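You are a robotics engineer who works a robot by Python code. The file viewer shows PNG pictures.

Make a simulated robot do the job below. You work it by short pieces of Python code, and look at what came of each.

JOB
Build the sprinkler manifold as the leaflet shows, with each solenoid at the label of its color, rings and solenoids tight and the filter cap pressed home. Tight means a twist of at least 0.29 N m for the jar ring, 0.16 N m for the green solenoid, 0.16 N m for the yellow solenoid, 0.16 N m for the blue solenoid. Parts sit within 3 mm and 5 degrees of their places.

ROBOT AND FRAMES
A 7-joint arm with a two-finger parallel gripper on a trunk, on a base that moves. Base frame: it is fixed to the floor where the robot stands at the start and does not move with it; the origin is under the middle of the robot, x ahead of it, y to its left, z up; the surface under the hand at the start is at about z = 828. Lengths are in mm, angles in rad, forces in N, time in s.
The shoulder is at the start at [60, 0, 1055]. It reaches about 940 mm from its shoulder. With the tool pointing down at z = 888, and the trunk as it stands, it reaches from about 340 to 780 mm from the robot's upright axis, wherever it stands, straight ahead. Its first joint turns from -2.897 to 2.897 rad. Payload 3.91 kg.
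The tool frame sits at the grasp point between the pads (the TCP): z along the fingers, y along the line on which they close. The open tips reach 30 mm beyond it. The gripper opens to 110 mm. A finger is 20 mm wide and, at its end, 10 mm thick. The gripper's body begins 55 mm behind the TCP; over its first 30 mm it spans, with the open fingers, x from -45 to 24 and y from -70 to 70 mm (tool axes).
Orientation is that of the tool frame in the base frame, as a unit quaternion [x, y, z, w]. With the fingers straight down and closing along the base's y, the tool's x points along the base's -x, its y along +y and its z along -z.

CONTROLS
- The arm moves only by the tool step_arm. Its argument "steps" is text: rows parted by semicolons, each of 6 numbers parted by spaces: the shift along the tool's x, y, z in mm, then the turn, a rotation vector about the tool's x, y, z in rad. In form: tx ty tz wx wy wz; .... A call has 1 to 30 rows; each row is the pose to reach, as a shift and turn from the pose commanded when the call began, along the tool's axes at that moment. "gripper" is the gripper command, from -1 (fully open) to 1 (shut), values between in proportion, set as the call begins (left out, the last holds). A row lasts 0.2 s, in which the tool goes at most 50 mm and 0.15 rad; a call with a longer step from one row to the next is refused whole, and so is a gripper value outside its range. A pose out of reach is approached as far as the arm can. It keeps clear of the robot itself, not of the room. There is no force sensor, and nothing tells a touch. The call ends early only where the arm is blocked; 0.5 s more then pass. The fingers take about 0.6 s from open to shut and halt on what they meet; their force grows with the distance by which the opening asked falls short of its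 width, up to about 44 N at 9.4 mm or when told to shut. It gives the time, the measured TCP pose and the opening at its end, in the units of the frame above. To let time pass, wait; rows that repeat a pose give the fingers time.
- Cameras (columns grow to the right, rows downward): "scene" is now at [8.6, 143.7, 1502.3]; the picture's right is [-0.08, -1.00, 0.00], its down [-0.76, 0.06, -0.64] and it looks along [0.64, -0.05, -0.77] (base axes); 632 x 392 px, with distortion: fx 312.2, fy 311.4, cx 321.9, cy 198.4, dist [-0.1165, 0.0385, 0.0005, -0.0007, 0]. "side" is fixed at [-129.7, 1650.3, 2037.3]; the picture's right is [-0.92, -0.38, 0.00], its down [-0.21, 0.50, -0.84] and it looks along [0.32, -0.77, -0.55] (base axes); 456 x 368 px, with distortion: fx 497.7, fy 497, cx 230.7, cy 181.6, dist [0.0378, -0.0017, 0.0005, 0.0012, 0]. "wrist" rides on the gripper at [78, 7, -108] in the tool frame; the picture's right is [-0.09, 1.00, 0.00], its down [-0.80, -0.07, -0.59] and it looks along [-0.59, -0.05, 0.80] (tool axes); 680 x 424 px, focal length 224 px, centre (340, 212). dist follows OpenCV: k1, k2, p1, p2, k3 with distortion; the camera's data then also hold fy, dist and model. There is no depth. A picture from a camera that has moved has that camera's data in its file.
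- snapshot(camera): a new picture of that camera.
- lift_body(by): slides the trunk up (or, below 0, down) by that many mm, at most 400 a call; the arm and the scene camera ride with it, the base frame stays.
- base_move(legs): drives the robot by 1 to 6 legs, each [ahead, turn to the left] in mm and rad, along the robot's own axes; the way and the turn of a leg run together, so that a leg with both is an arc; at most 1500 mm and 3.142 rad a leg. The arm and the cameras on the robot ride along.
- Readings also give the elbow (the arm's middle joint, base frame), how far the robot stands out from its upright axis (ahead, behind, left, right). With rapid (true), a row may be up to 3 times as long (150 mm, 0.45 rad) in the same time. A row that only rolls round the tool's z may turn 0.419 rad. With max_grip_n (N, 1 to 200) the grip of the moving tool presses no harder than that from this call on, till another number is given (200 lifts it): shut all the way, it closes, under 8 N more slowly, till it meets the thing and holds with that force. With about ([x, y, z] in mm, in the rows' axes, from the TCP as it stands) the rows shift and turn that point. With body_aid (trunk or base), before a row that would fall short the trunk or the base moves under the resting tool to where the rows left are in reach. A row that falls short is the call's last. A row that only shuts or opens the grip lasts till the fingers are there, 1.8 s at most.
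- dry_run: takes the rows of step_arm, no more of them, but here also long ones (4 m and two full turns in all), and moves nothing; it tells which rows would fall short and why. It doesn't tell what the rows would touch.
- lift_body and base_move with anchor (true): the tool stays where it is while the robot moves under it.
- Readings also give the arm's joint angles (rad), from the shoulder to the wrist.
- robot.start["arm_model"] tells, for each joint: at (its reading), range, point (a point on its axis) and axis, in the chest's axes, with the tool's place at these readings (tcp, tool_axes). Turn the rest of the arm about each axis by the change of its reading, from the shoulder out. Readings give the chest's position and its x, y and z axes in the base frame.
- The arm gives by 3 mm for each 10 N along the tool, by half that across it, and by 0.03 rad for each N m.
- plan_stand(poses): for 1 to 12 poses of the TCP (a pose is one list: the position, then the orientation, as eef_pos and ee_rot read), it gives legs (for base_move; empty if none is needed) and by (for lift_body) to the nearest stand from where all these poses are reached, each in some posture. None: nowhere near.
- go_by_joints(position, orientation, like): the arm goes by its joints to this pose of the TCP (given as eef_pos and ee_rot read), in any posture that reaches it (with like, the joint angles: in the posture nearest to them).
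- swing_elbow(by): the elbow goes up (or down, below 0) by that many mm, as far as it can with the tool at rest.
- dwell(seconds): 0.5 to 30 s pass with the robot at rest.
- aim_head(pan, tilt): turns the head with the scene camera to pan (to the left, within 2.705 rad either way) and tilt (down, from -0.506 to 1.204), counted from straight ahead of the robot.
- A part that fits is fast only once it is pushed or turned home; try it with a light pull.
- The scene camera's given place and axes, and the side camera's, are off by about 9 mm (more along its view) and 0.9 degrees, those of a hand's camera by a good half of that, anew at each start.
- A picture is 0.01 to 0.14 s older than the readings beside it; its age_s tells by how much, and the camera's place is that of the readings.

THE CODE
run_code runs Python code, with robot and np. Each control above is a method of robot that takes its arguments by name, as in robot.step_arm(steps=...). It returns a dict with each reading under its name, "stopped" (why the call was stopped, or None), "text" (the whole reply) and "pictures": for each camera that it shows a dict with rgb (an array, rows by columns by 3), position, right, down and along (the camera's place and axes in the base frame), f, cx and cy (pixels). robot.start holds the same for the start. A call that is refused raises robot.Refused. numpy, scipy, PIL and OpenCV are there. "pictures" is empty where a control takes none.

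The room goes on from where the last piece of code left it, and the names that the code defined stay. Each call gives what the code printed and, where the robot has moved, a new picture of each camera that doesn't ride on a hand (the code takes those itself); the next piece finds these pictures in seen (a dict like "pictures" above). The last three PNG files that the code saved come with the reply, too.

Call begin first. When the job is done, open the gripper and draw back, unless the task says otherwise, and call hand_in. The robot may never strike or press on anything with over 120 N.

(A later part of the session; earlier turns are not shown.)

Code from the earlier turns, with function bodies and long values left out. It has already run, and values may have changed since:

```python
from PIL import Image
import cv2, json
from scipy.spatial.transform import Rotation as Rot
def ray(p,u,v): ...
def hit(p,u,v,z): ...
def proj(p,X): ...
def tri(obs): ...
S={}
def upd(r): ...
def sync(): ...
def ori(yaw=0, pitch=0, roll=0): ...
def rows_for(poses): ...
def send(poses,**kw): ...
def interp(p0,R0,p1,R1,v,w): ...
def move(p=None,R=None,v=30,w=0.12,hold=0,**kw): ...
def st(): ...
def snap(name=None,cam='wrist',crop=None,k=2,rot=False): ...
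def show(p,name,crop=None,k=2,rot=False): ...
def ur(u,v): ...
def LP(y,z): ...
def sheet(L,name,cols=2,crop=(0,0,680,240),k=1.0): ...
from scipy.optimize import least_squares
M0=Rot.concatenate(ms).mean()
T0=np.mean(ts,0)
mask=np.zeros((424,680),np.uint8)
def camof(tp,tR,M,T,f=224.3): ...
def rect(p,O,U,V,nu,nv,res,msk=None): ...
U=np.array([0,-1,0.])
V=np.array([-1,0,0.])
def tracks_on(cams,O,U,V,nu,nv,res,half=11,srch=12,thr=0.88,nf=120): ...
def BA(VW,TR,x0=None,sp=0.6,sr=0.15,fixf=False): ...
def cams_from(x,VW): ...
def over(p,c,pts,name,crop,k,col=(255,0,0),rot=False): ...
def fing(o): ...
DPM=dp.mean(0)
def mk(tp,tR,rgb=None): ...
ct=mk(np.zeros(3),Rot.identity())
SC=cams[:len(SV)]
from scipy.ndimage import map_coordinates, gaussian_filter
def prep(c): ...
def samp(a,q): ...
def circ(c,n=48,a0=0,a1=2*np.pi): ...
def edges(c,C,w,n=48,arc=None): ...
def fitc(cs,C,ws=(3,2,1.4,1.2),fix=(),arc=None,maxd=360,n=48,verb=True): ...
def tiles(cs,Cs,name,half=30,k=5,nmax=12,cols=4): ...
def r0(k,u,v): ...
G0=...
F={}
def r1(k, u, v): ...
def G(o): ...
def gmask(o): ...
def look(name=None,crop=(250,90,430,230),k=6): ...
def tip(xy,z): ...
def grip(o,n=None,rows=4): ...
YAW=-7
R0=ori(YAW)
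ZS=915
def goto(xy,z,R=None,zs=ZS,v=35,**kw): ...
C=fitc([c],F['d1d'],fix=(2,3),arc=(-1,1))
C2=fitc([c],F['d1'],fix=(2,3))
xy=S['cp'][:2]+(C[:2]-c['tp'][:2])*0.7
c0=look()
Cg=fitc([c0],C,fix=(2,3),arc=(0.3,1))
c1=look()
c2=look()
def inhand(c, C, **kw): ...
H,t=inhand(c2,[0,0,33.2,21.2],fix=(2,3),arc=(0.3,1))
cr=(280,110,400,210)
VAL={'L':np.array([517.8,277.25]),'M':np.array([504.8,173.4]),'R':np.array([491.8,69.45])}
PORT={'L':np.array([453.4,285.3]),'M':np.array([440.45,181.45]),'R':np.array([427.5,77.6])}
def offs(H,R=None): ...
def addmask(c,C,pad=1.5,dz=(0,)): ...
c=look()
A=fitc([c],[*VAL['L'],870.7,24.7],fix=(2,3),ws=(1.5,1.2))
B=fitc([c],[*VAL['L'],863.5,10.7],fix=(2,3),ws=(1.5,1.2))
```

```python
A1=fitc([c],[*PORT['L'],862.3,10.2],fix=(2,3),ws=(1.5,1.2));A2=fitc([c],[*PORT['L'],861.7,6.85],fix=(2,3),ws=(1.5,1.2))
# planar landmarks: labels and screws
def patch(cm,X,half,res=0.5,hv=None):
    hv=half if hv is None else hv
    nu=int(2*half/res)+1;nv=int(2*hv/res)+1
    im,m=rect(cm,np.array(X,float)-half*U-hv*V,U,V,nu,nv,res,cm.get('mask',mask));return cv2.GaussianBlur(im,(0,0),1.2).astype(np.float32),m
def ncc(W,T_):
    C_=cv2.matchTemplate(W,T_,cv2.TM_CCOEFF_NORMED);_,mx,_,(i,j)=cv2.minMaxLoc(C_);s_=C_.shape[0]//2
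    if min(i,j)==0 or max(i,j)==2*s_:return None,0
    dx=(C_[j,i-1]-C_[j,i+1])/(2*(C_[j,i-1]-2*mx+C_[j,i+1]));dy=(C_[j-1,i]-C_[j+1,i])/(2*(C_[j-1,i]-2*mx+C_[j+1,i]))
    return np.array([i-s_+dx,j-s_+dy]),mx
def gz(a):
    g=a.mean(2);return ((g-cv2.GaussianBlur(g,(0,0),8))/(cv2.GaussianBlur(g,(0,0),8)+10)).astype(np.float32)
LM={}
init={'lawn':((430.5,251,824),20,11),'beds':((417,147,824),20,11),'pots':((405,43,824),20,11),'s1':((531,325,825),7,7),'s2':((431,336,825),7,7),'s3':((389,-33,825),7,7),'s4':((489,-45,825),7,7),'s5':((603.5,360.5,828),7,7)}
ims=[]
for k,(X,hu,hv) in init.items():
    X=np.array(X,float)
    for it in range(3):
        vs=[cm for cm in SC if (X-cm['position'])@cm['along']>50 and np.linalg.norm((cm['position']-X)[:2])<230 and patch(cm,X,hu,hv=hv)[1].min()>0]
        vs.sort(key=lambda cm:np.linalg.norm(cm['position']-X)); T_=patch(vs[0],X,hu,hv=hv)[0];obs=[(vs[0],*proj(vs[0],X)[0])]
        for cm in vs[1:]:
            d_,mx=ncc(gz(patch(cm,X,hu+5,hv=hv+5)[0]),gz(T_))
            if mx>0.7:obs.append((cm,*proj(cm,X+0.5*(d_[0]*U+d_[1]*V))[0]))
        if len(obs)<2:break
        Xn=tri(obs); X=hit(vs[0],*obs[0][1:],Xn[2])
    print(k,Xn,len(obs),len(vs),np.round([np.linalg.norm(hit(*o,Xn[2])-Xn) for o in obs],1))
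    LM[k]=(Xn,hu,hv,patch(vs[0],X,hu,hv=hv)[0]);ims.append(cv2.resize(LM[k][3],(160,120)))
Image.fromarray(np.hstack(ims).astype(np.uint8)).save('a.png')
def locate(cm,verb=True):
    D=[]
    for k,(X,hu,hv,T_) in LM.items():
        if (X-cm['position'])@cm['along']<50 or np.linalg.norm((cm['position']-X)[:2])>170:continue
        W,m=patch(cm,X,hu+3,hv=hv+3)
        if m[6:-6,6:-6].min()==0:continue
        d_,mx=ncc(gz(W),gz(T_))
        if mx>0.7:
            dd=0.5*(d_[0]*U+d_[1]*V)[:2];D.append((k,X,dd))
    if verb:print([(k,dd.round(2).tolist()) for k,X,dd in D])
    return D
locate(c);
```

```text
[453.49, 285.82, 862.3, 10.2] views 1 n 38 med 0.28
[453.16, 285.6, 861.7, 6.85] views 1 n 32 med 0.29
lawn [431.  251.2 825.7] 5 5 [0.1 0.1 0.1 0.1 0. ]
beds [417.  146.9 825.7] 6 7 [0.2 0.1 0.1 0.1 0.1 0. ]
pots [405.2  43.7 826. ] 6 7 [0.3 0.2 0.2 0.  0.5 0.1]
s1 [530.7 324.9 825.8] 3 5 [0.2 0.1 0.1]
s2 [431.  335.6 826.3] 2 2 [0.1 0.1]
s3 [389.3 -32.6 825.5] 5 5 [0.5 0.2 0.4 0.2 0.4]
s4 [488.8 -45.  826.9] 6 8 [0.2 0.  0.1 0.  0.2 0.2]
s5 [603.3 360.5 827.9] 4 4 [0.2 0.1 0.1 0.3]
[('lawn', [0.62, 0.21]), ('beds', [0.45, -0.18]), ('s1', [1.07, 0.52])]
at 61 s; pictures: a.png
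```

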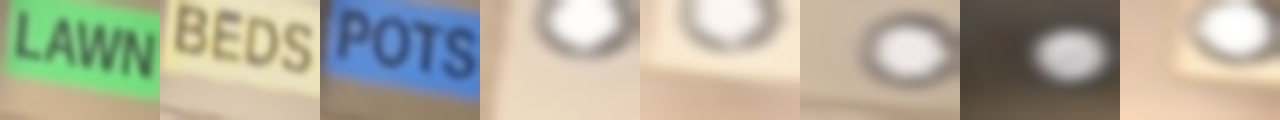

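```python
def toolxy(c,verb=True):
    # estimate of the true tool xy from labels, screws and ports
    D=[(dd,1.0 if k[0]!='s' else 0.5) for k,X,dd in locate(c,verb)]
    for k,P in PORT.items():
        if k in FREEPORT and np.linalg.norm(c['position'][:2]-P)<60:
            a=fitc([c],[*P,862.3,10.2],fix=(2,3),ws=(2,1.3),verb=False);b=fitc([c],[*P,861.7,6.85],fix=(2,3),ws=(2,1.3),verb=False)
            dd=(a[:2]+b[:2])/2-P;D.append((dd,1.0))
            if verb:print('port',k,dd.round(2).tolist())
    if not D: return c['tp'][:2]
    return c['tp'][:2]-np.average([d_ for d_,w in D],0,[w for d_,w in D])
FREEPORT={'L','M','R'}
want=VAL['L']-offs(H)
move(tip(want+[0.3,0.2],880),v=10,hold=2); st()
c=look(); addmask(c,H,dz=(0,3)); e_=toolxy(c)-want; print('err',e_.round(2).tolist())
over(c,c,[circ([*VAL['L'],870.7,24.7])],'a',(280,90,400,200),7,rot=True);
```

```text
t 62.4 p [516.7 278.8 910.4] cmd [517.6 277.8 910. ] rot err deg [-0.23, 0.01, 0.12] open 12.9 q [-0.68, 0.66, -0.18, 1.7, 0.15, 0.8, 0.56]
[('lawn', [0.78, -0.31]), ('s1', [1.0, 0.1])]
port L [0.08, -0.02]
err [-0.28, 0.39]
at 62 s; pictures: scene, side, a.png
```

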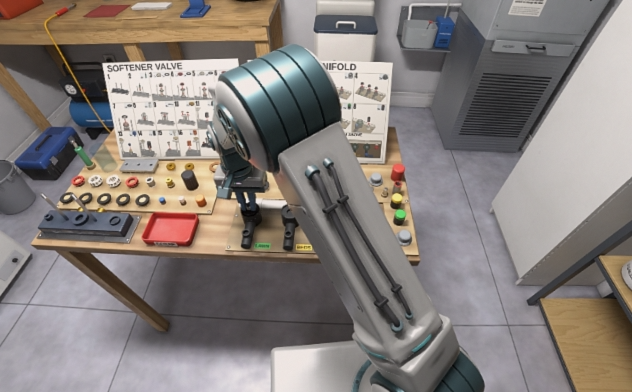

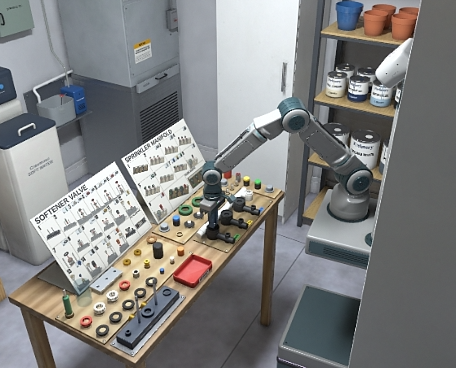

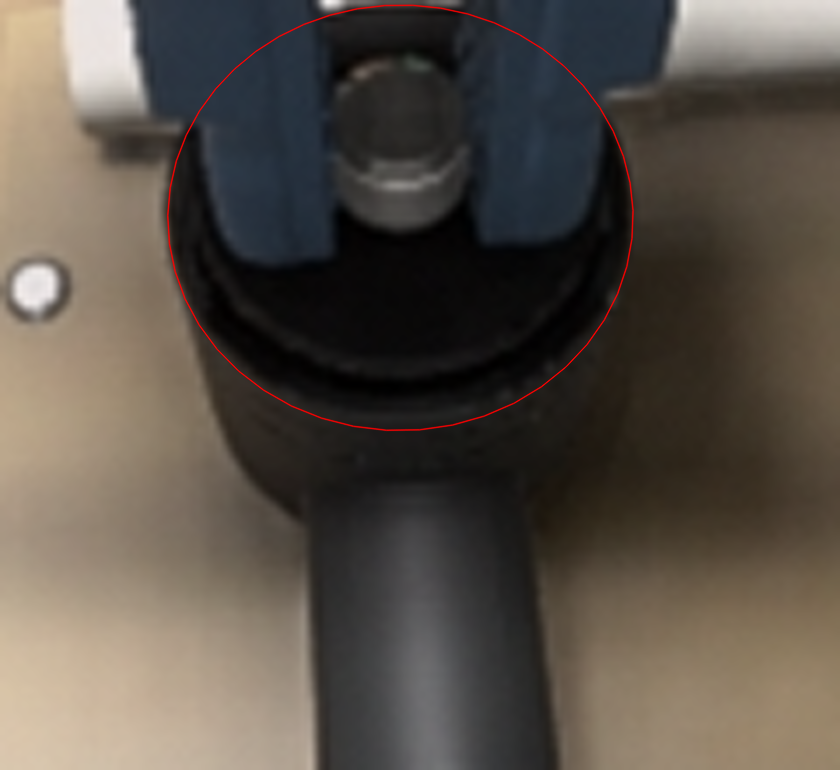

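```python
def gam(a,g=0.55): return (255*(a/255.)**g).astype(np.uint8)
def strip(cs,name,crop=(285,110,395,210),k=4,g=0.6):
    Image.fromarray(np.hstack([gam(cv2.resize(c['rgb'][crop[1]:crop[3],crop[0]:crop[2]],None,fx=k,fy=k,interpolation=cv2.INTER_CUBIC)[::-1,::-1],g) for c in cs])).save(name+'.png')
xy=S['cp'][:2]-0.7*e_
move(tip(xy,874),v=2,hold=1); st(); ca=look()
move(tip(xy,871),v=1.5,hold=1); st(); cb=look()
print(ca['mp']-ca['cp'],cb['mp']-cb['cp'])
strip([c,ca,cb],'a')
```

```text
t 63.5 p [516.6 279.  905.1] cmd [517.8 277.5 904. ] rot err deg [-0.12, -0.11, 0.12] open 12.9 q [-0.68, 0.66, -0.18, 1.7, 0.15, 0.78, 0.55]
t 64.2 p [517.3 276.5 901.6] cmd [517.8 277.5 901. ] rot err deg [-0.12, -0.11, 0.12] open 12.9 q [-0.67, 0.67, -0.17, 1.71, 0.15, 0.78, 0.55]
[-0.   1.2  0.7] [-0.  -0.7  0.8]
at 64 s; pictures: scene, side, a.png
```

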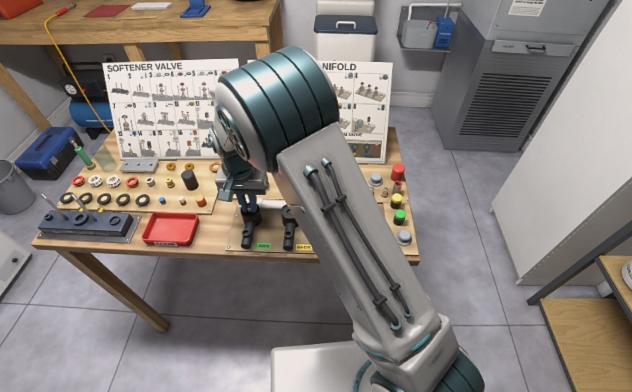

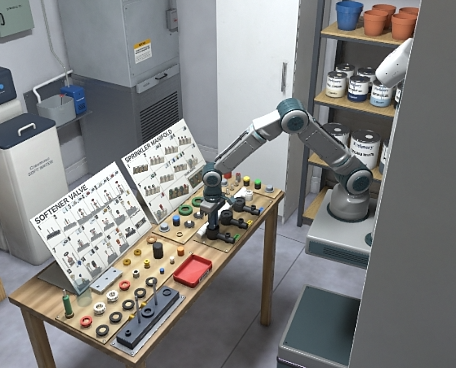

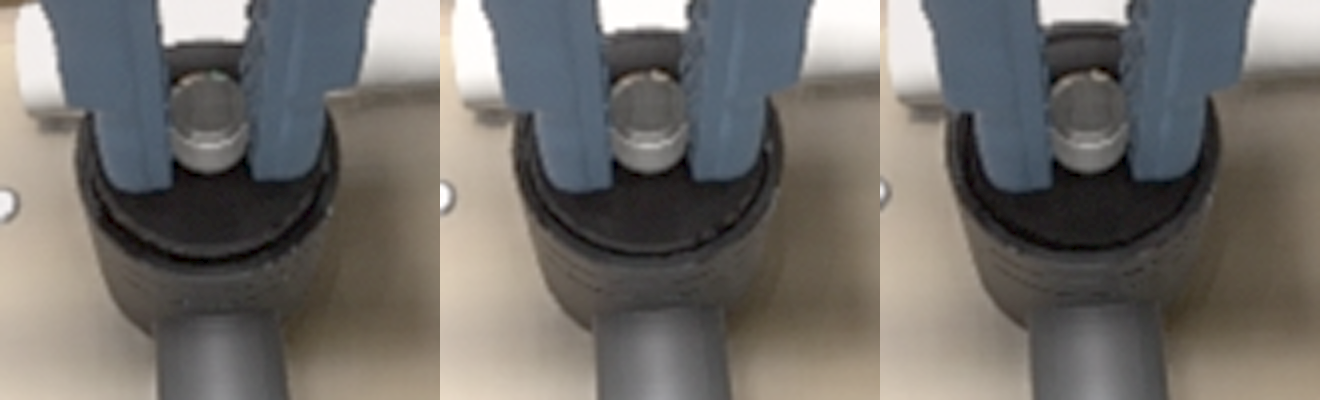

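```python
move(tip(xy,870.3),v=1.5,hold=1); print(grip(18,rows=3)); move(tip(xy,885),v=8); grip(40,rows=1)
def inspect(xy,z=915,yaws=(-7,),dxs=((-25,0),(15,0))):
    out=[]
    for dx,dy in dxs:
        move(tip(np.array(xy)+[dx,dy],z),R0,v=30,hold=1); out.append(look())
    return out
def fixcam(c):
    d_=toolxy(c,False)-c['tp'][:2]; c['position']=c['position']+[*d_,0]; c['tp']=c['tp']+[*d_,0]; return c
cs=[fixcam(c_) for c_ in inspect(VAL['L'],925,dxs=((-5,0),(60,-40),(60,40)))]
K=fitc(cs,[*VAL['L'],877.5,7.2],arc=(-1,0.3),fix=(3,)); print(K[:2]-VAL['L'])
tiles(cs,[K],'a',half=40,k=5,cols=3);
```

```text
17.8
[517.88, 276.5, 877.29, 7.2] views 3 n 86 med 0.19
[ 0.1 -0.7]
at 70 s; pictures: scene, side, a.png
```

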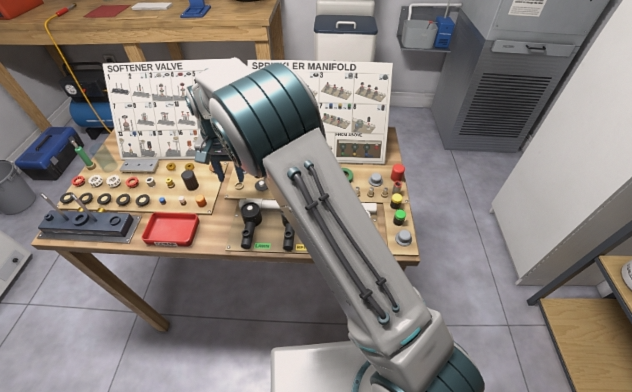

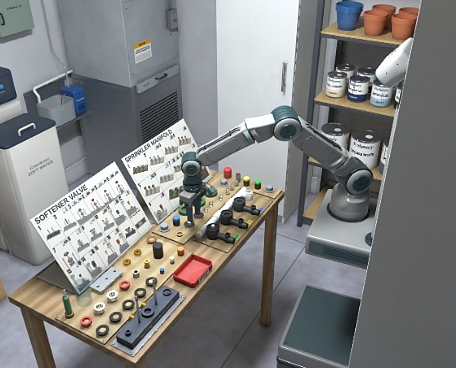

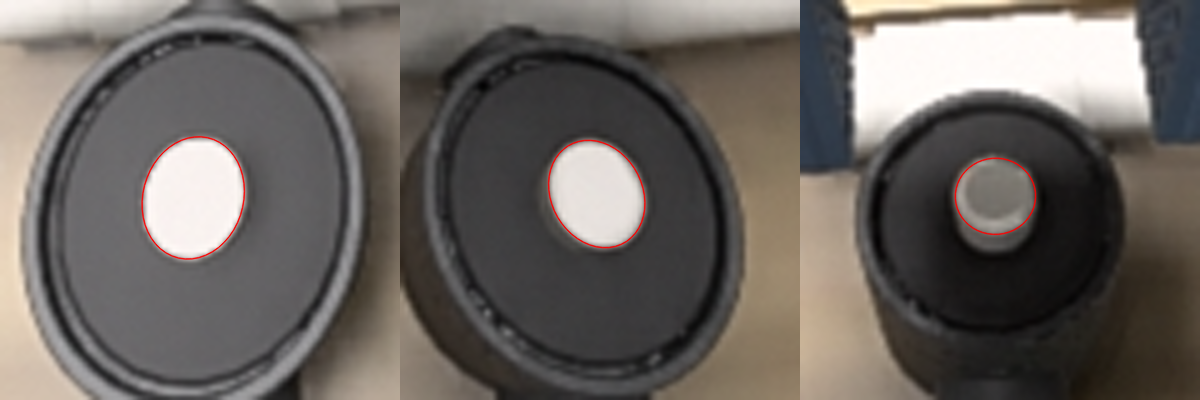

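```python
def pick(C,ztip,op,force,R=None,hover=None,arc=(-1,1),zs=ZS,Cs=None):
    R=R0 if R is None else R
    C=np.array(C,float);hover=C[2]+10 if hover is None else hover
    if abs(S['open']-op)>2: 
        if S['cp'][2]<zs+29: move([*S['cp'][:2],zs+30],v=25)
        grip(op,rows=2)
    goto(C,hover,R,zs=zs); c=look()
    Cs=[(C,arc)] if Cs is None else Cs
    fs=[fitc([c],k_,fix=(2,3),arc=a_,ws=(2,1.4,1.2)) for k_,a_ in Cs]
    d_=np.mean([f_[:2] for f_ in fs],0)-c['tp'][:2]; print('aim corr',d_.round(2).tolist())
    assert np.linalg.norm(d_)<3
    xy=S['cp'][:2]+0.6*d_
    move(tip(xy,ztip),v=8,hold=1); c0=look()
    o=grip(0,force,rows=6); c1=look(); print('opening',o)
    return c,c0,c1
def hoverfix(want,z,R=None,mk_=None,gain=0.7):
    goto(want,z,R); move(hold=1)
    c=look()
    if mk_: mk_(c)
    e_=toolxy(c)-want; print('err',e_.round(2).tolist())
    assert np.linalg.norm(e_)<2.5
    return S['cp'][:2]-gain*e_,c
def do_dia(k,v):
    c,c0,c1=pick(F[k],840,34,12,Cs=[(F[k+'d'],(-1,1))])
    move(tip(S['cp'],880),v=10,hold=1); c2=look()
    H,t=inhand(c2,[0,0,33.2,21.2],fix=(2,3),arc=(0.3,1))
    assert 11<S['open']<15 and np.linalg.norm(H[:2])<2
    H[1]=0
    xy,c3=hoverfix(VAL[v]-offs(H),880,mk_=lambda c:addmask(c,H,dz=(0,3)))
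    move(tip(xy,874),v=2); move(tip(xy,870.3),v=1.5,hold=1); st(); c4=look()
    strip([c2,c3,c4],'a')
do_dia('d2','M')
```

```text
[631.41, 254.93, 836.61, 21.3] views 1 n 39 med 0.17
aim corr [-0.01, -0.04]
opening 13.1
[0.23, -0.26, 33.2, 21.2] views 1 n 17 med 0.17
[('beds', [0.05, -0.25])]
port M [-0.17, 0.42]
err [0.06, 0.16]
t 84.8 p [505.1 173.5 902.3] cmd [505.  173.3 900.3] rot err deg [-0.24, -0.1, 0.0] open 13.1 q [-0.53, 0.56, -0.2, 1.92, 0.16, 0.67, 0.36]
at 85 s; pictures: scene, side, a.png
```

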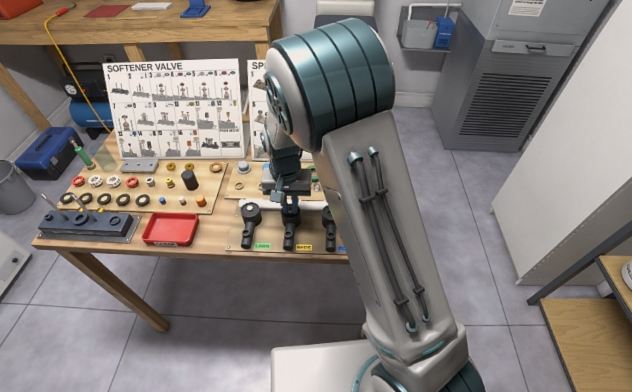

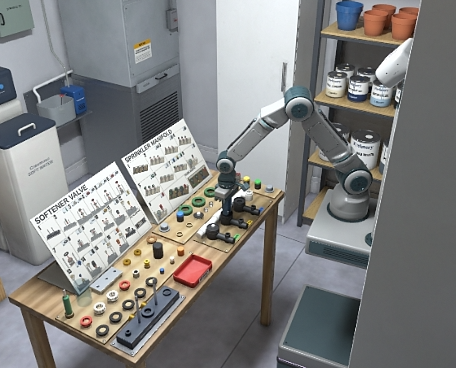

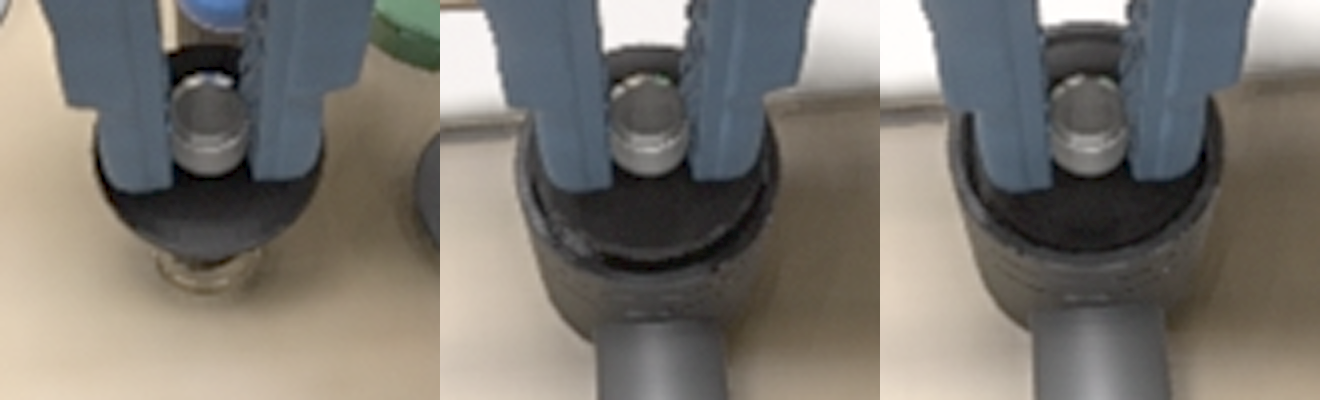

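```python
grip(18,rows=3); move(tip(S['cp'],885),v=8)
do_dia('d3','R')
```

```text
[623.69, 187.88, 836.67, 21.26] views 1 n 38 med 0.34
aim corr [0.49, 0.53]
opening 13.3
[0.05, -0.36, 33.2, 21.2] views 1 n 16 med 0.22
[('pots', [0.42, -0.04]), ('s3', [0.36, 0.09])]
port R [-0.01, 0.1]
err [-0.24, -0.2]
t 102.2 p [492.5  69.9 899.7] cmd [492.   69.6 900.3] rot err deg [0.11, -0.01, 0.0] open 13.3 q [-0.33, 0.49, -0.21, 2.07, 0.18, 0.6, 0.12]
at 102 s; pictures: scene, side, a.png
```

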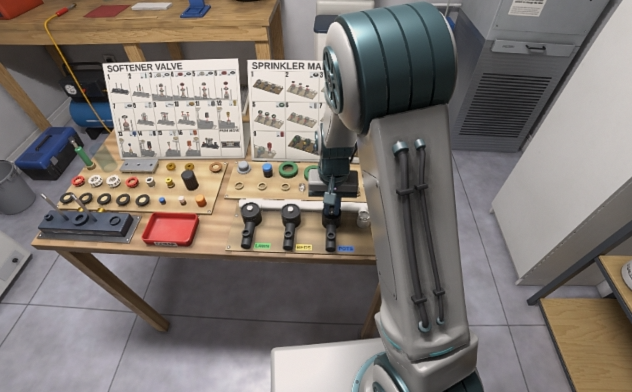

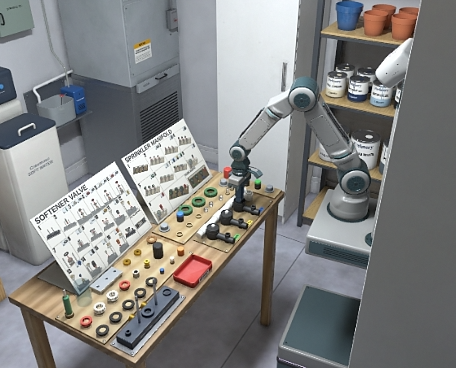

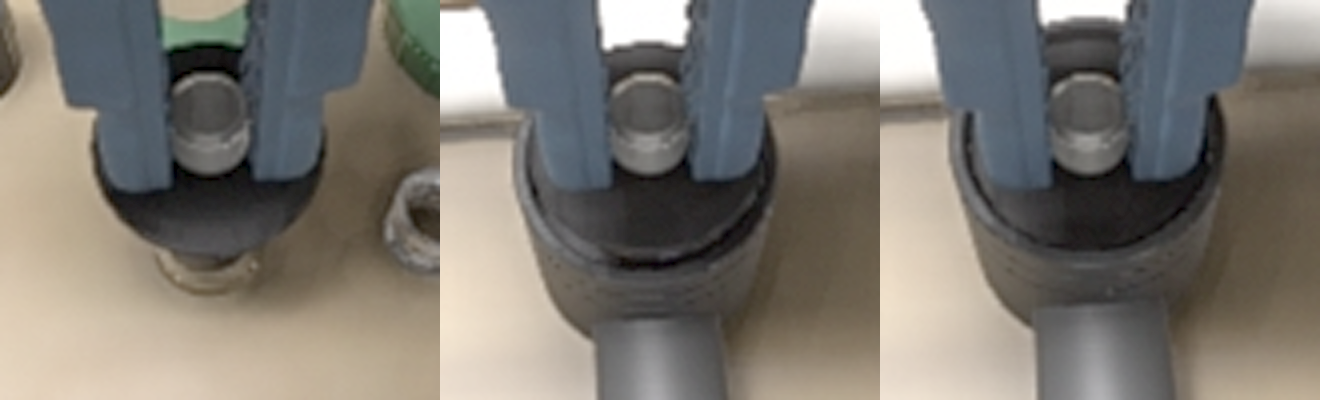

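```python
grip(18,rows=3); move(tip(S['cp'],885),v=8); move(tip(S['cp'],925),gripper=-1)
cs=[]
for xy in [(520,60),(560,120),(540,190),(560,240)]:
    move(tip(xy,915),R0,hold=1); cs.append(fixcam(look()))
KN={}
for v in 'LMR':
    KN[v]=fitc(cs,[*VAL[v],877.3,7.2],arc=(-1,0.3),fix=(3,),maxd=250); print(v,KN[v][:2]-VAL[v])
Image.fromarray(np.vstack([tiles(cs,[KN[v]],None,half=36,k=4,nmax=4) for v in 'MR'])).save('a.png')
cs2=[]
for xy in [(600,140),(650,90),(590,40)]:
    move(tip(xy,890 if xy[0]<640 else 900),R0,hold=1); cs2.append(look())
for k in ['sp1','sp2','sp3']:
    print(k);F[k]=fitc(SC+cs2,[*G0[k][:2],845,10],arc=(-1,-0.1),ws=(2,1.5,1.2));F[k+'b']=fitc(SC+cs2,[*F[k][:2],829,10],arc=(0.2,1),ws=(2,1.5,1.2))
Image.fromarray(np.vstack([tiles(cs2,[F[k],F[k+'b']],None,half=22,k=8,nmax=3,cols=3) for k in ['sp1','sp2','sp3']])).save('b.png')
```

```text
no edges
no edges
[518.27, 276.54, 877.76, 7.2] views 3 n 85 med 0.25
L [ 0.5 -0.7]
[505.4, 172.96, 878.29, 7.2] views 4 n 115 med 0.37
M [ 0.6 -0.4]
[491.95, 69.66, 877.3, 7.2] views 3 n 85 med 0.25
R [0.2 0.2]
sp1
[613.04, 139.59, 846.88, 7.83] views 14 n 282 med 0.3
[613.86, 139.58, 827.7, 8.95] views 15 n 213 med 0.28
sp2
[609.23, 97.51, 846.96, 7.7] views 16 n 324 med 0.25
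[609.35, 98.02, 831.14, 9.5] views 17 n 247 med 0.36
sp3
[589.85, 37.61, 845.41, 8.27] views 15 n 295 med 0.33
[590.13, 38.29, 831.92, 9.69] views 18 n 250 med 0.34
at 113 s; pictures: scene, side, a.png, b.png
```

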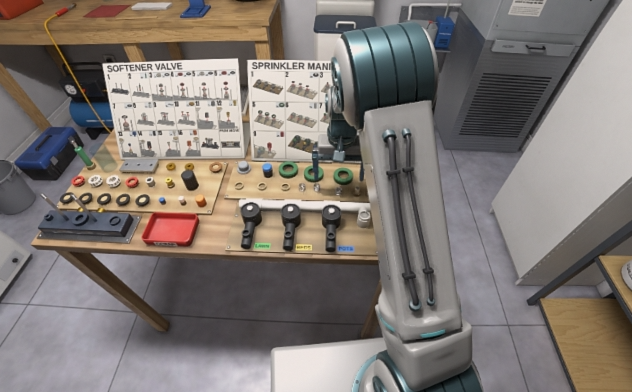

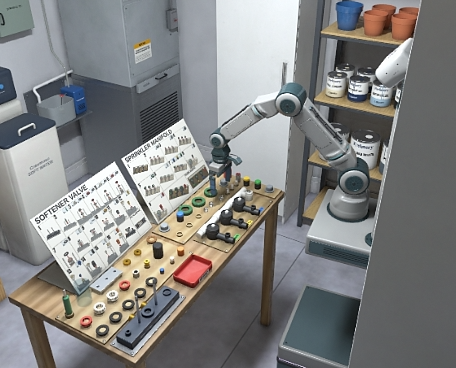

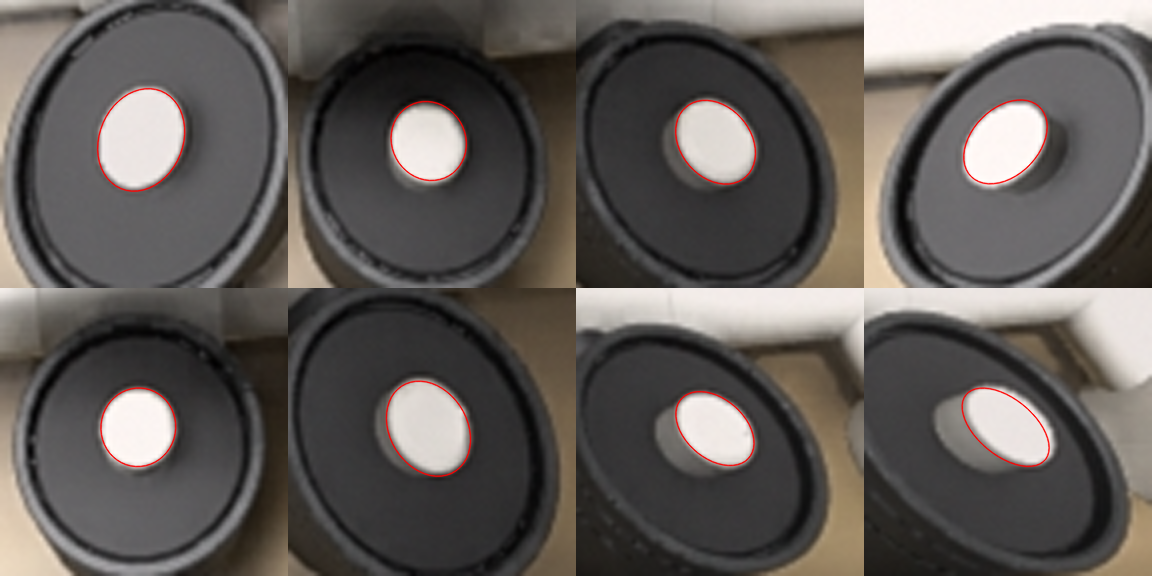

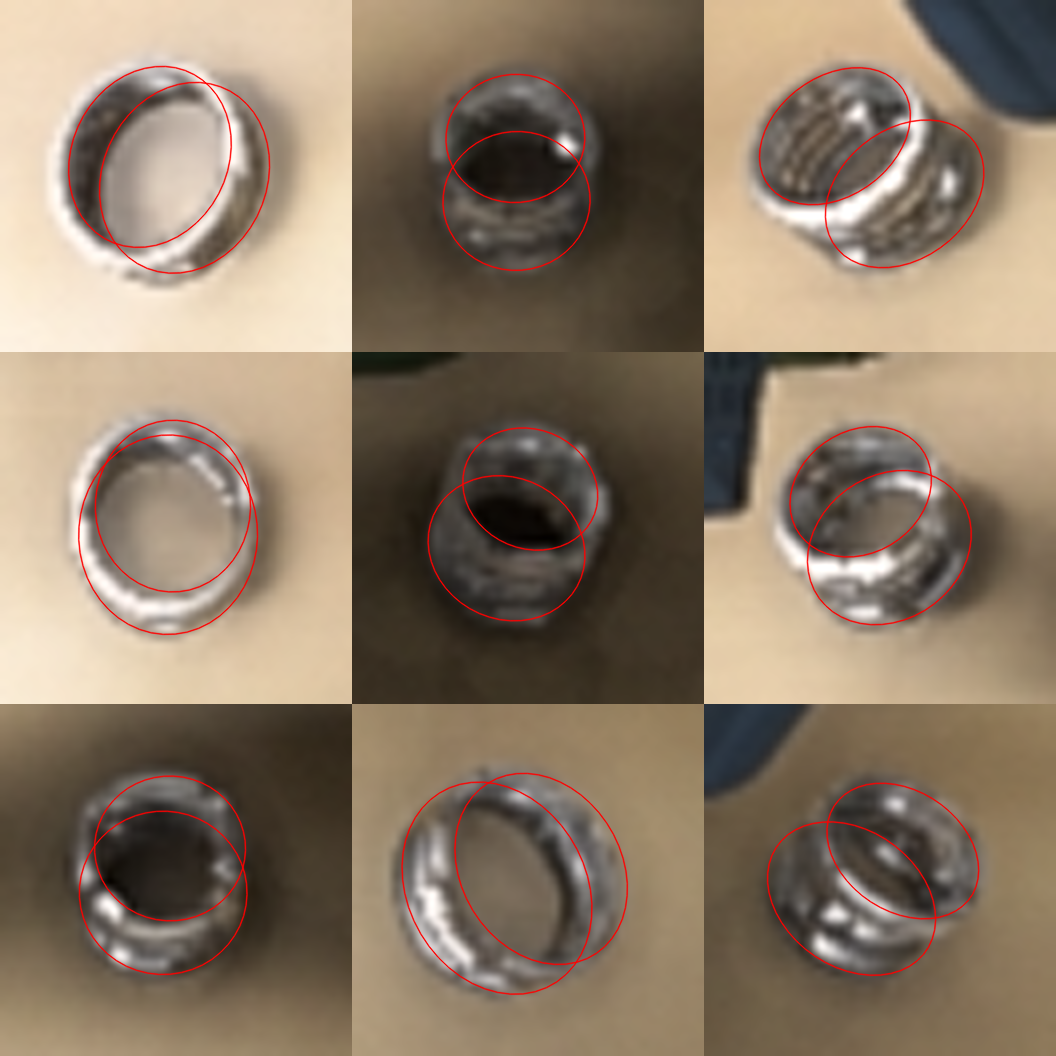

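```python
def chroma(c):
    a=cv2.GaussianBlur(c['rgb'].astype(np.float32),(0,0),0.6); s_=(a[...,0]-a[...,2])/(a[...,0]+a[...,2]+10)
    return s_
def hullfit(cs,xy,r,z0,z1,free_r=True,maxd=260):
    # outline of an upright grey cylinder against wood, by the colour edge
    x_=np.array([*xy,r,z1],float);cs=[c for c in cs if np.linalg.norm(c['position']-[*xy,z1])<maxd and (np.array([*xy,z1])-c['position'])@c['along']>40]
    th=np.linspace(0,2*np.pi,32,endpoint=False);Nn=np.stack([np.cos(th),np.sin(th)],1)
    def sup(c,x_):
        q=proj(c,np.vstack([circ([x_[0],x_[1],z0,x_[2]],90),circ([x_[0],x_[1],x_[3],x_[2]],90)]));d_=q@Nn.T;j=d_.argmax(0);return q[j],d_.max(0)
    for w in (2.5,1.8,1.5):
        E=[]
        for c in cs:
            q,h=sup(c,x_)
            if q.min()<5 or q[:,0].max()>674 or q[:,1].max()>418:continue
            ok=c.get('mask',mask)[q[:,1].astype(int),q[:,0].astype(int)]>0
            if ok.mean()<0.9:continue
            ss=np.arange(-w,w+.01,0.1);Q=q[:,None]+ss[None,:,None]*Nn[:,None]
            v=map_coordinates(chroma(c),[Q[...,1],Q[...,0]],order=3);g=np.gradient(v,axis=1);j=g.argmax(1);ok&=(j>0)&(j<len(ss)-1)
            E.append((c,ok,(h+ss[j])[ok]))
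        o=least_squares(lambda y:np.concatenate([sup(c,y)[1][ok]-h for c,ok,h in E]+[[(y[3]-z1)*0.3]]),x_,loss='cauchy',f_scale=0.4,diff_step=1e-5);x_=o.x
    print(x_.round(2).tolist(),len(E),np.median(np.abs(o.fun)).round(2));return x_
SP={}
for k in ['sp1','sp2','sp3']:
    SP[k]=hullfit(SC+cs2+cs,(F[k][:2]+F[k+'b'][:2])/2,9.8,829,844)
Image.fromarray(np.vstack([tiles(SC+cs2,[[*SP[k][:2],829,SP[k][2]],[*SP[k][:2],SP[k][3],SP[k][2]]],None,half=20,k=7,nmax=5,cols=5) for k in ['sp1','sp2','sp3']])).save('b.png')
```

```text
[613.46, 140.27, 9.01, 844.27] 3 0.46
[609.75, 98.78, 8.81, 844.93] 4 0.39
[590.23, 38.78, 8.97, 845.8] 4 0.47
at 113 s; pictures: b.png
```

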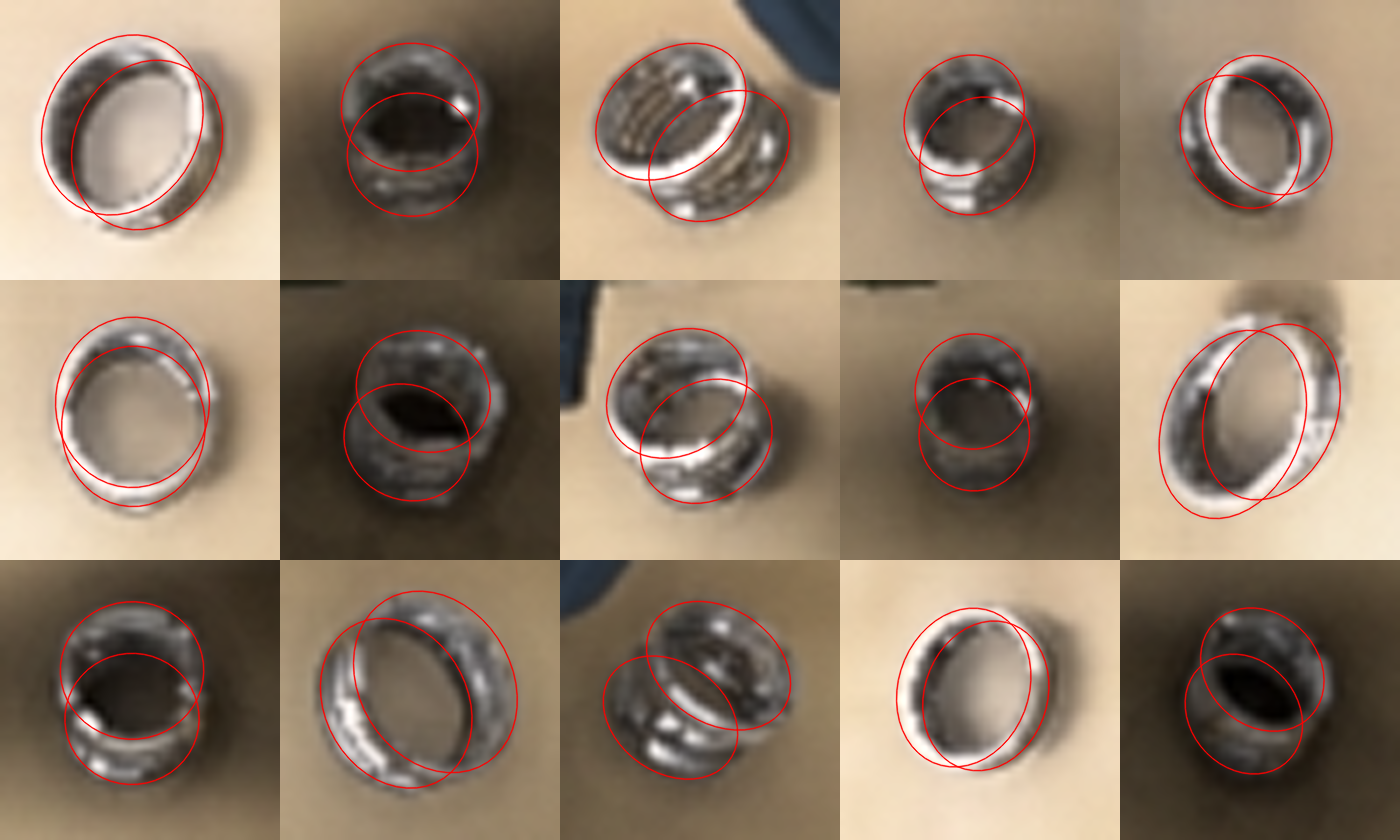

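```python
SPX={'sp1':(613.45,139.9),'sp2':(609.5,98.0),'sp3':(590.1,38.2)}
def pick_spring(k):
    move(tip(S['cp'],900),v=25); grip(31,rows=2)
    goto(SPX[k],853,zs=900); c=look()
    move(tip(SPX[k],835),v=6,hold=1); c0=look()
    print('opening',grip(0,10,rows=6)); c1=look()
    move(tip(SPX[k],895),v=10,hold=1); c2=look(); st()
    cr=(305,125,375,195)
    t=dict(ct)
    L=[over(q,q,[circ([*SPX[k],828.5,9.8]),circ([*SPX[k],845,9.8])],None,cr,6,rot=True) for q in (c,c0)]
    L2=[over(q,t,[circ([0,0,36.5,9.8]),circ([0,0,20,9.8])],None,cr,6,rot=True) for q in (c1,c2)]
    L3=[over(q,t,[],None,cr,6,rot=True) for q in (c1,c2)]
    Image.fromarray(gam(np.vstack([np.hstack(L+[L3[0]]),np.hstack(L2+[L3[1]])]),0.6)).save('a.png')
    return c,c0,c1,c2
sc=pick_spring('sp1')
```

```text
opening 17.9
t 126.2 p [613.1 140.4 926.1] cmd [613.5 139.9 925. ] rot err deg [-0.12, -0.11, 0.0] open 17.9 q [-0.38, 0.71, -0.19, 1.55, 0.15, 0.9, 0.26]
at 126 s; pictures: scene, side, a.png
```

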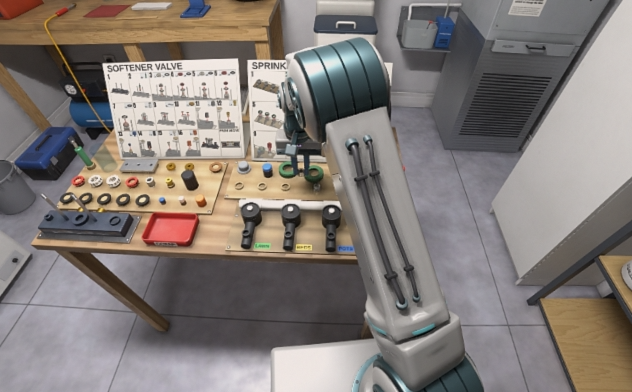

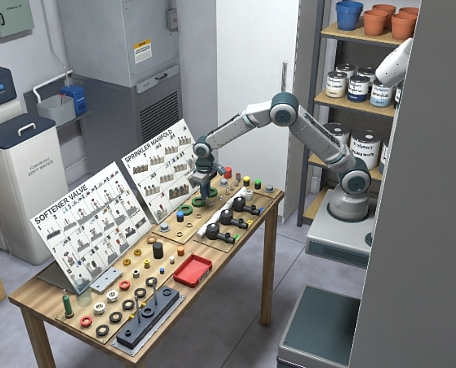

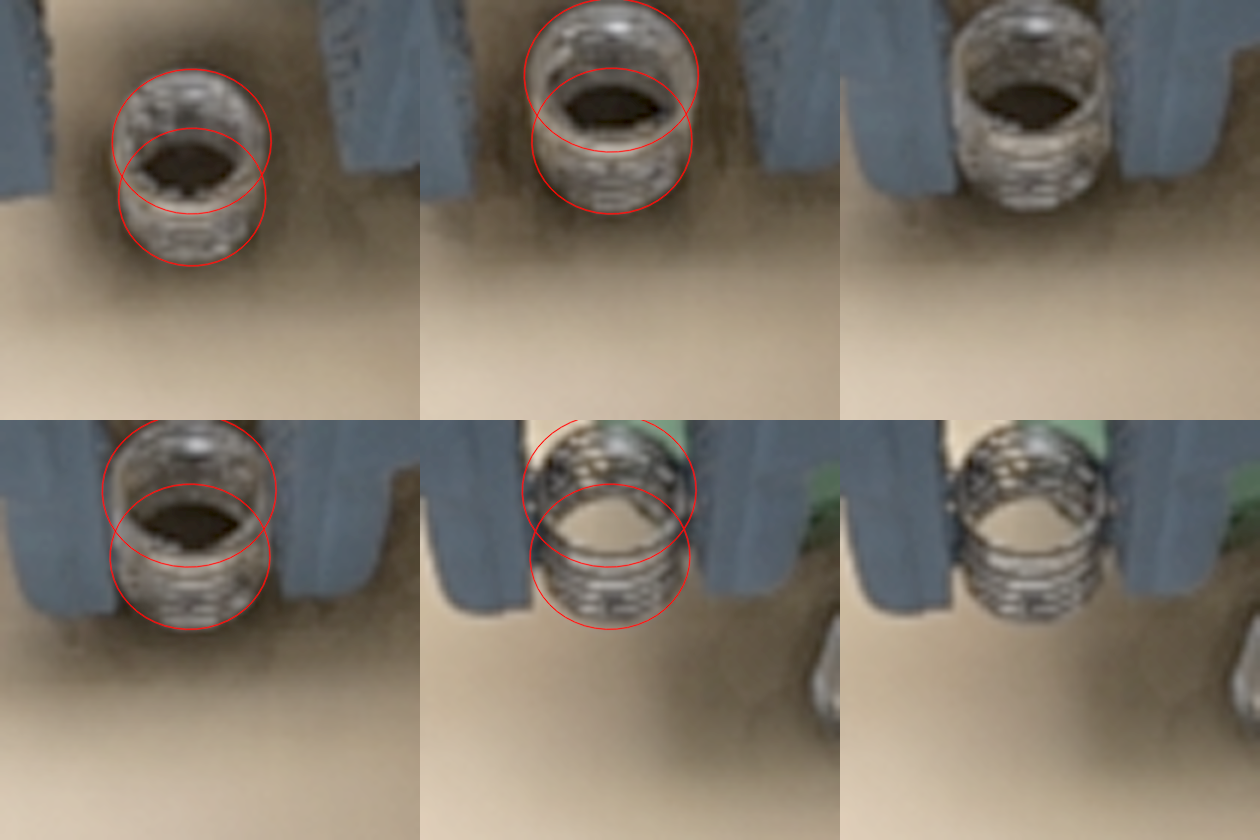

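```python
KX={'L':np.array([518.0,276.6]),'M':np.array([505.1,173.1]),'R':np.array([491.95,69.6])}
goto(KX['L'],910); move(hold=1); ck=look(); addmask(ck,[0,0,36.5,9.5],dz=(0,-16)); fixcam(ck)
K=fitc([ck],[*KX['L'],877.4,7.2],fix=(2,3),ws=(1.5,1.2))
xy,c3=hoverfix(KX['L'],888)
cr=(305,110,375,200)
Image.fromarray(gam(np.hstack([over(ck,ck,[circ(K)],None,cr,6,rot=True),over(c3,c3,[],None,cr,6,rot=True)]),0.6)).save('a.png')
```

```text
[517.72, 276.53, 877.4, 7.2] views 1 n 25 med 0.27
[('lawn', [0.26, 0.63]), ('beds', [0.18, 0.54]), ('s1', [0.32, 0.69])]
port L [0.28, 0.32]
err [-0.01, -0.4]
at 132 s; pictures: scene, side, a.png
```

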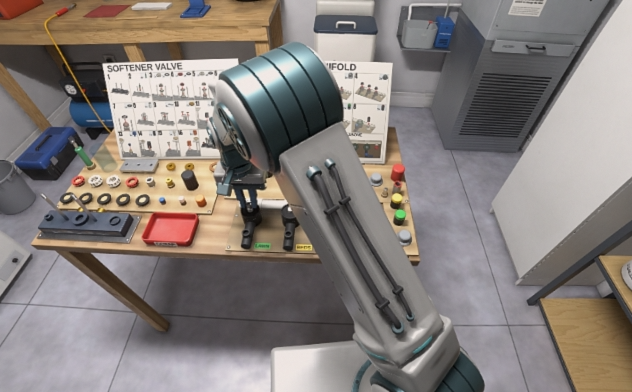

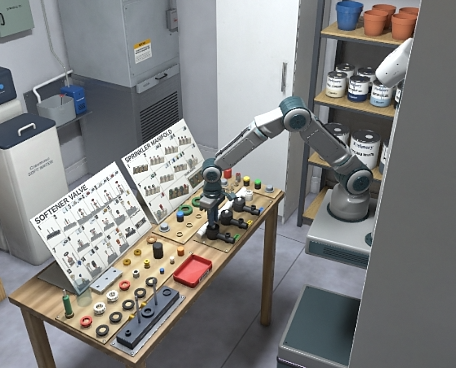

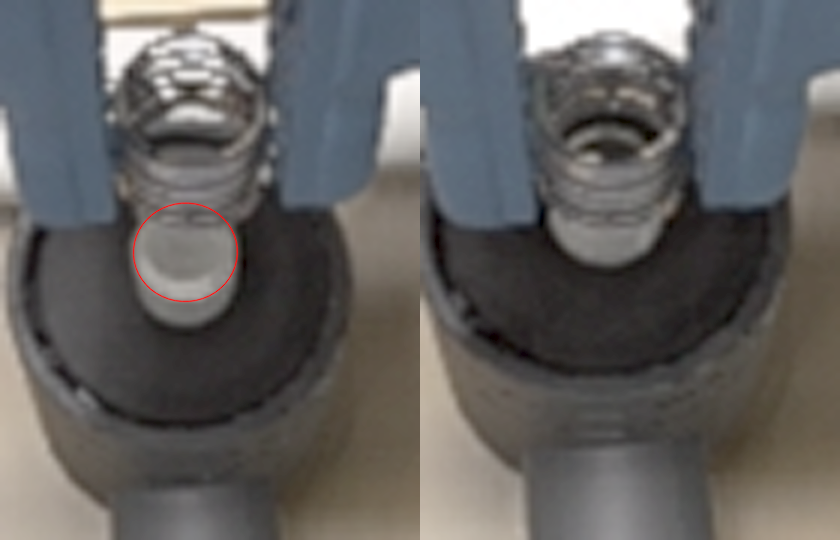

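```python
move(tip(xy,882),v=1.5,hold=1); ca=look(); print(ca['mp']-ca['cp'],S['open'])
strip([c3,ca],'a',crop=(305,110,375,200),k=6)
```

```text
[ 0.8  0.5 -0. ] 17.9
at 133 s; pictures: scene, side, a.png
```

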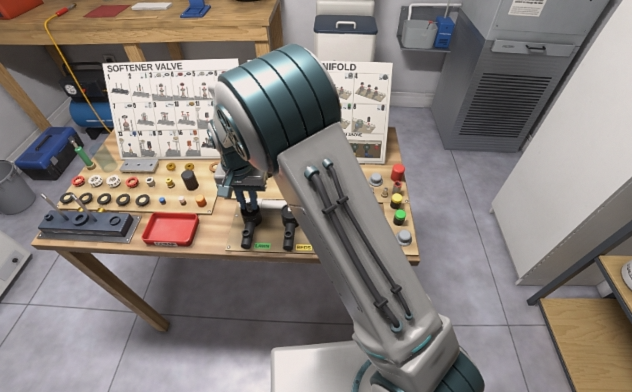

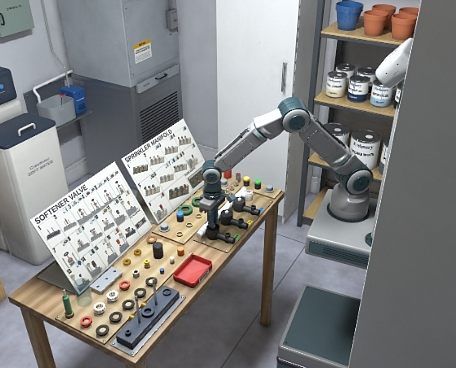

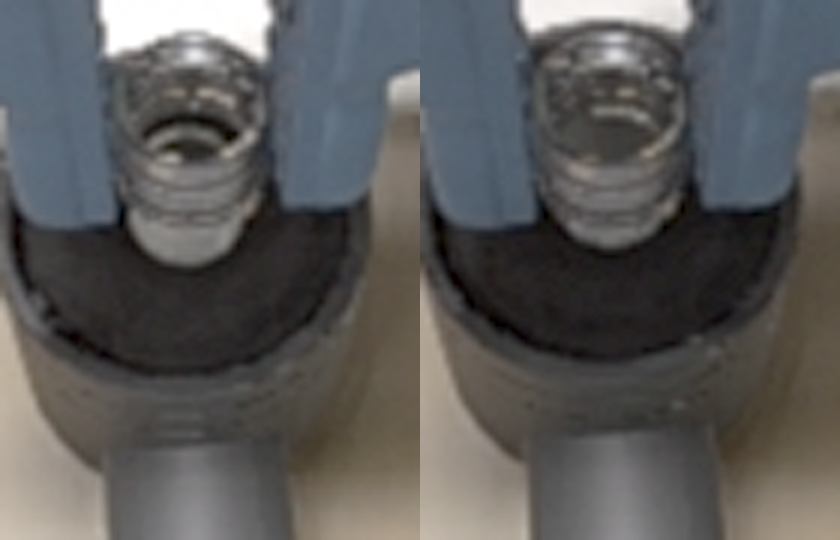

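```python
move(tip(xy,874),v=2,hold=1); cb=look(); print(cb['mp']-cb['cp'],S['open'])
grip(25,rows=3); cc=look(); move(tip(xy,900),v=8,hold=1); cd=look()
strip([cb,cc,cd],'b',crop=(305,110,375,200),k=6)
sc=pick_spring('sp2')
```

```text
[0.1 1.  1.8] 17.9
opening 18.3
t 145.1 p [607.7  98.7 925.8] cmd [609.5  98.  925. ] rot err deg [-0.11, 0.01, 0.0] open 18.3 q [-0.31, 0.68, -0.19, 1.6, 0.15, 0.87, 0.18]
at 145 s; pictures: scene, side, b.png, a.png
```

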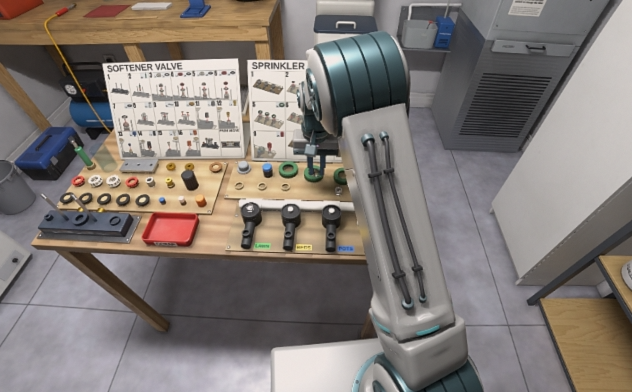

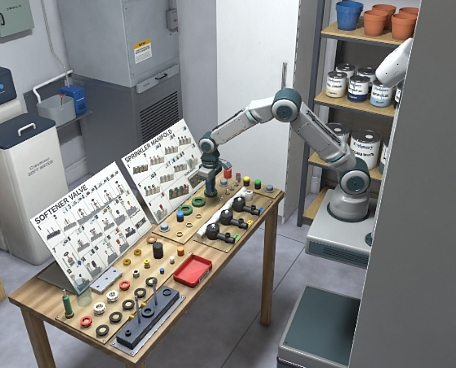

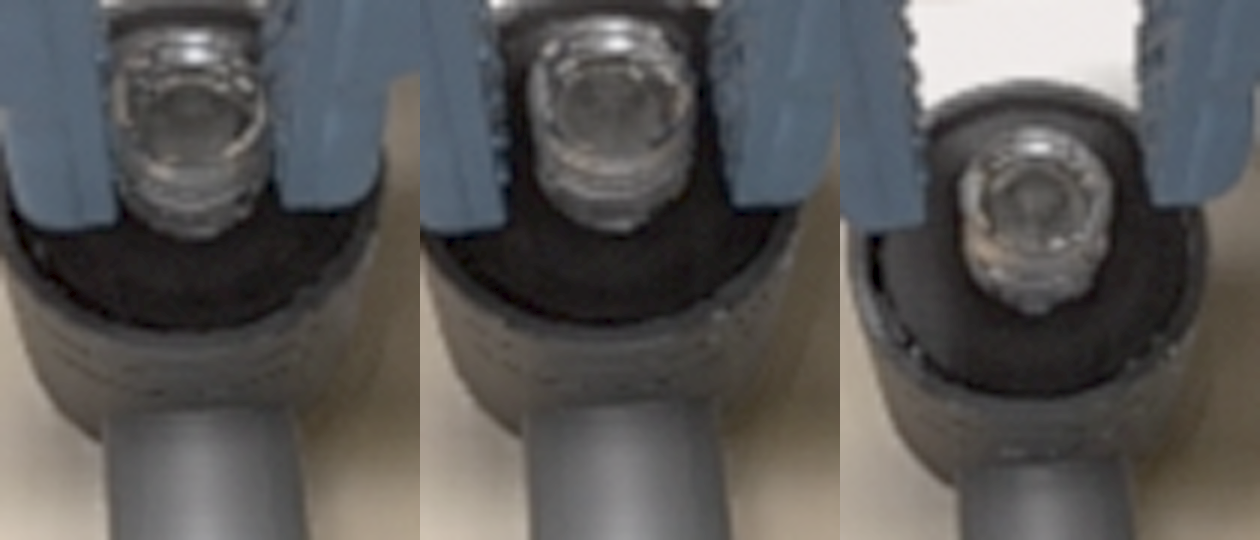

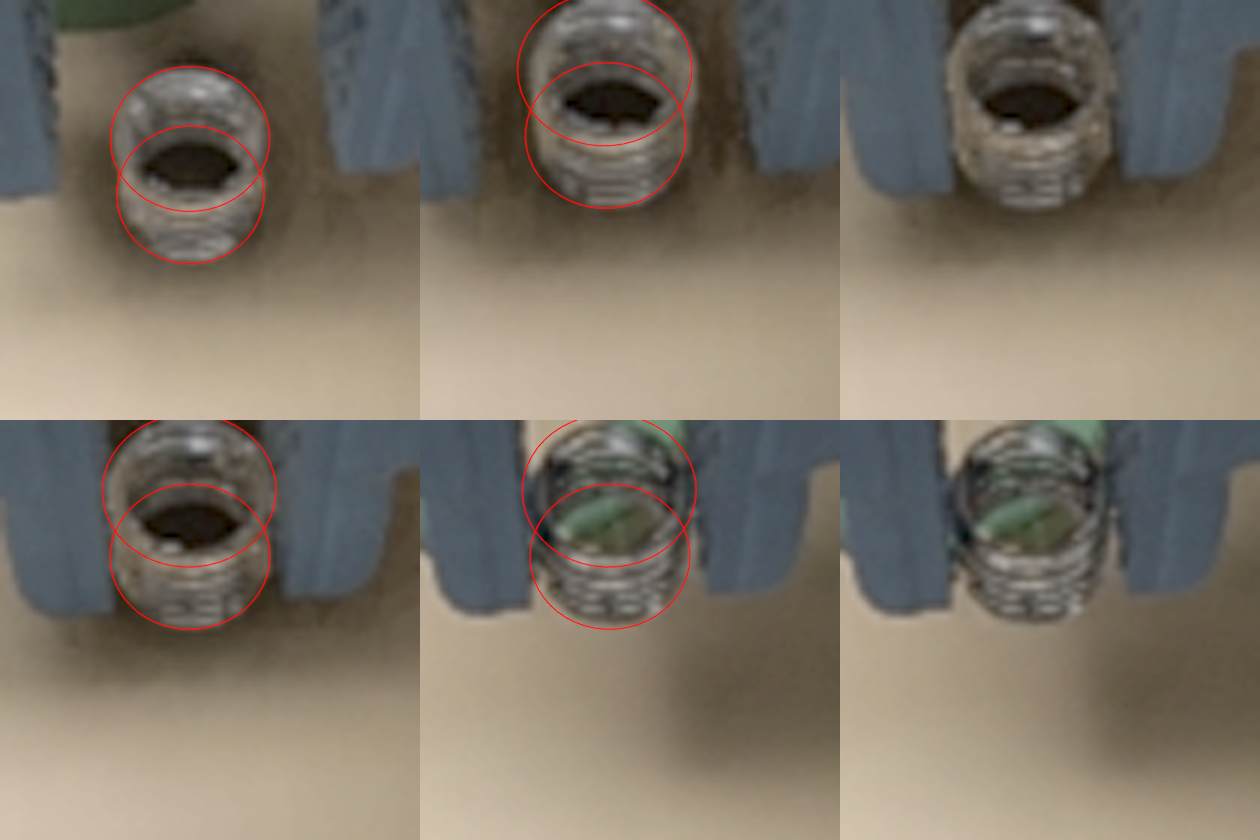

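```python
def place_spring(v):
    goto(KX[v],910); move(hold=1); ck=look(); addmask(ck,[0,0,36.5,9.5],dz=(0,-16)); fixcam(ck)
    K=fitc([ck],[*KX[v],877.4,7.2],fix=(2,3),ws=(1.5,1.2))
    xy,c3=hoverfix((KX[v]+K[:2])/2,888)
    move(tip(xy,882),v=1.5,hold=1); ca=look(); print(ca['mp']-ca['cp'],S['open'])
    strip([ck,c3,ca],'a',crop=(305,110,375,200),k=6)
def finish_spring():
    xy=S['cp'][:2].copy()
    move(tip(xy,875),v=2,hold=1); cb=look(); print(cb['mp']-cb['cp'],S['open'])
    grip(25,rows=3); cc=look(); move(tip(xy,900),v=8,hold=1); cd=look()
    strip([cb,cc,cd],'b',crop=(305,110,375,200),k=6)
place_spring('M')
```

```text
[505.34, 172.7, 877.4, 7.2] views 1 n 23 med 0.19
[('beds', [0.6, 0.36]), ('pots', [0.48, 0.36])]
port M [0.07, 0.7]
err [-0.44, -0.66]
[ 0.1  0.9 -0.3] 18.3
at 152 s; pictures: scene, side, a.png
```

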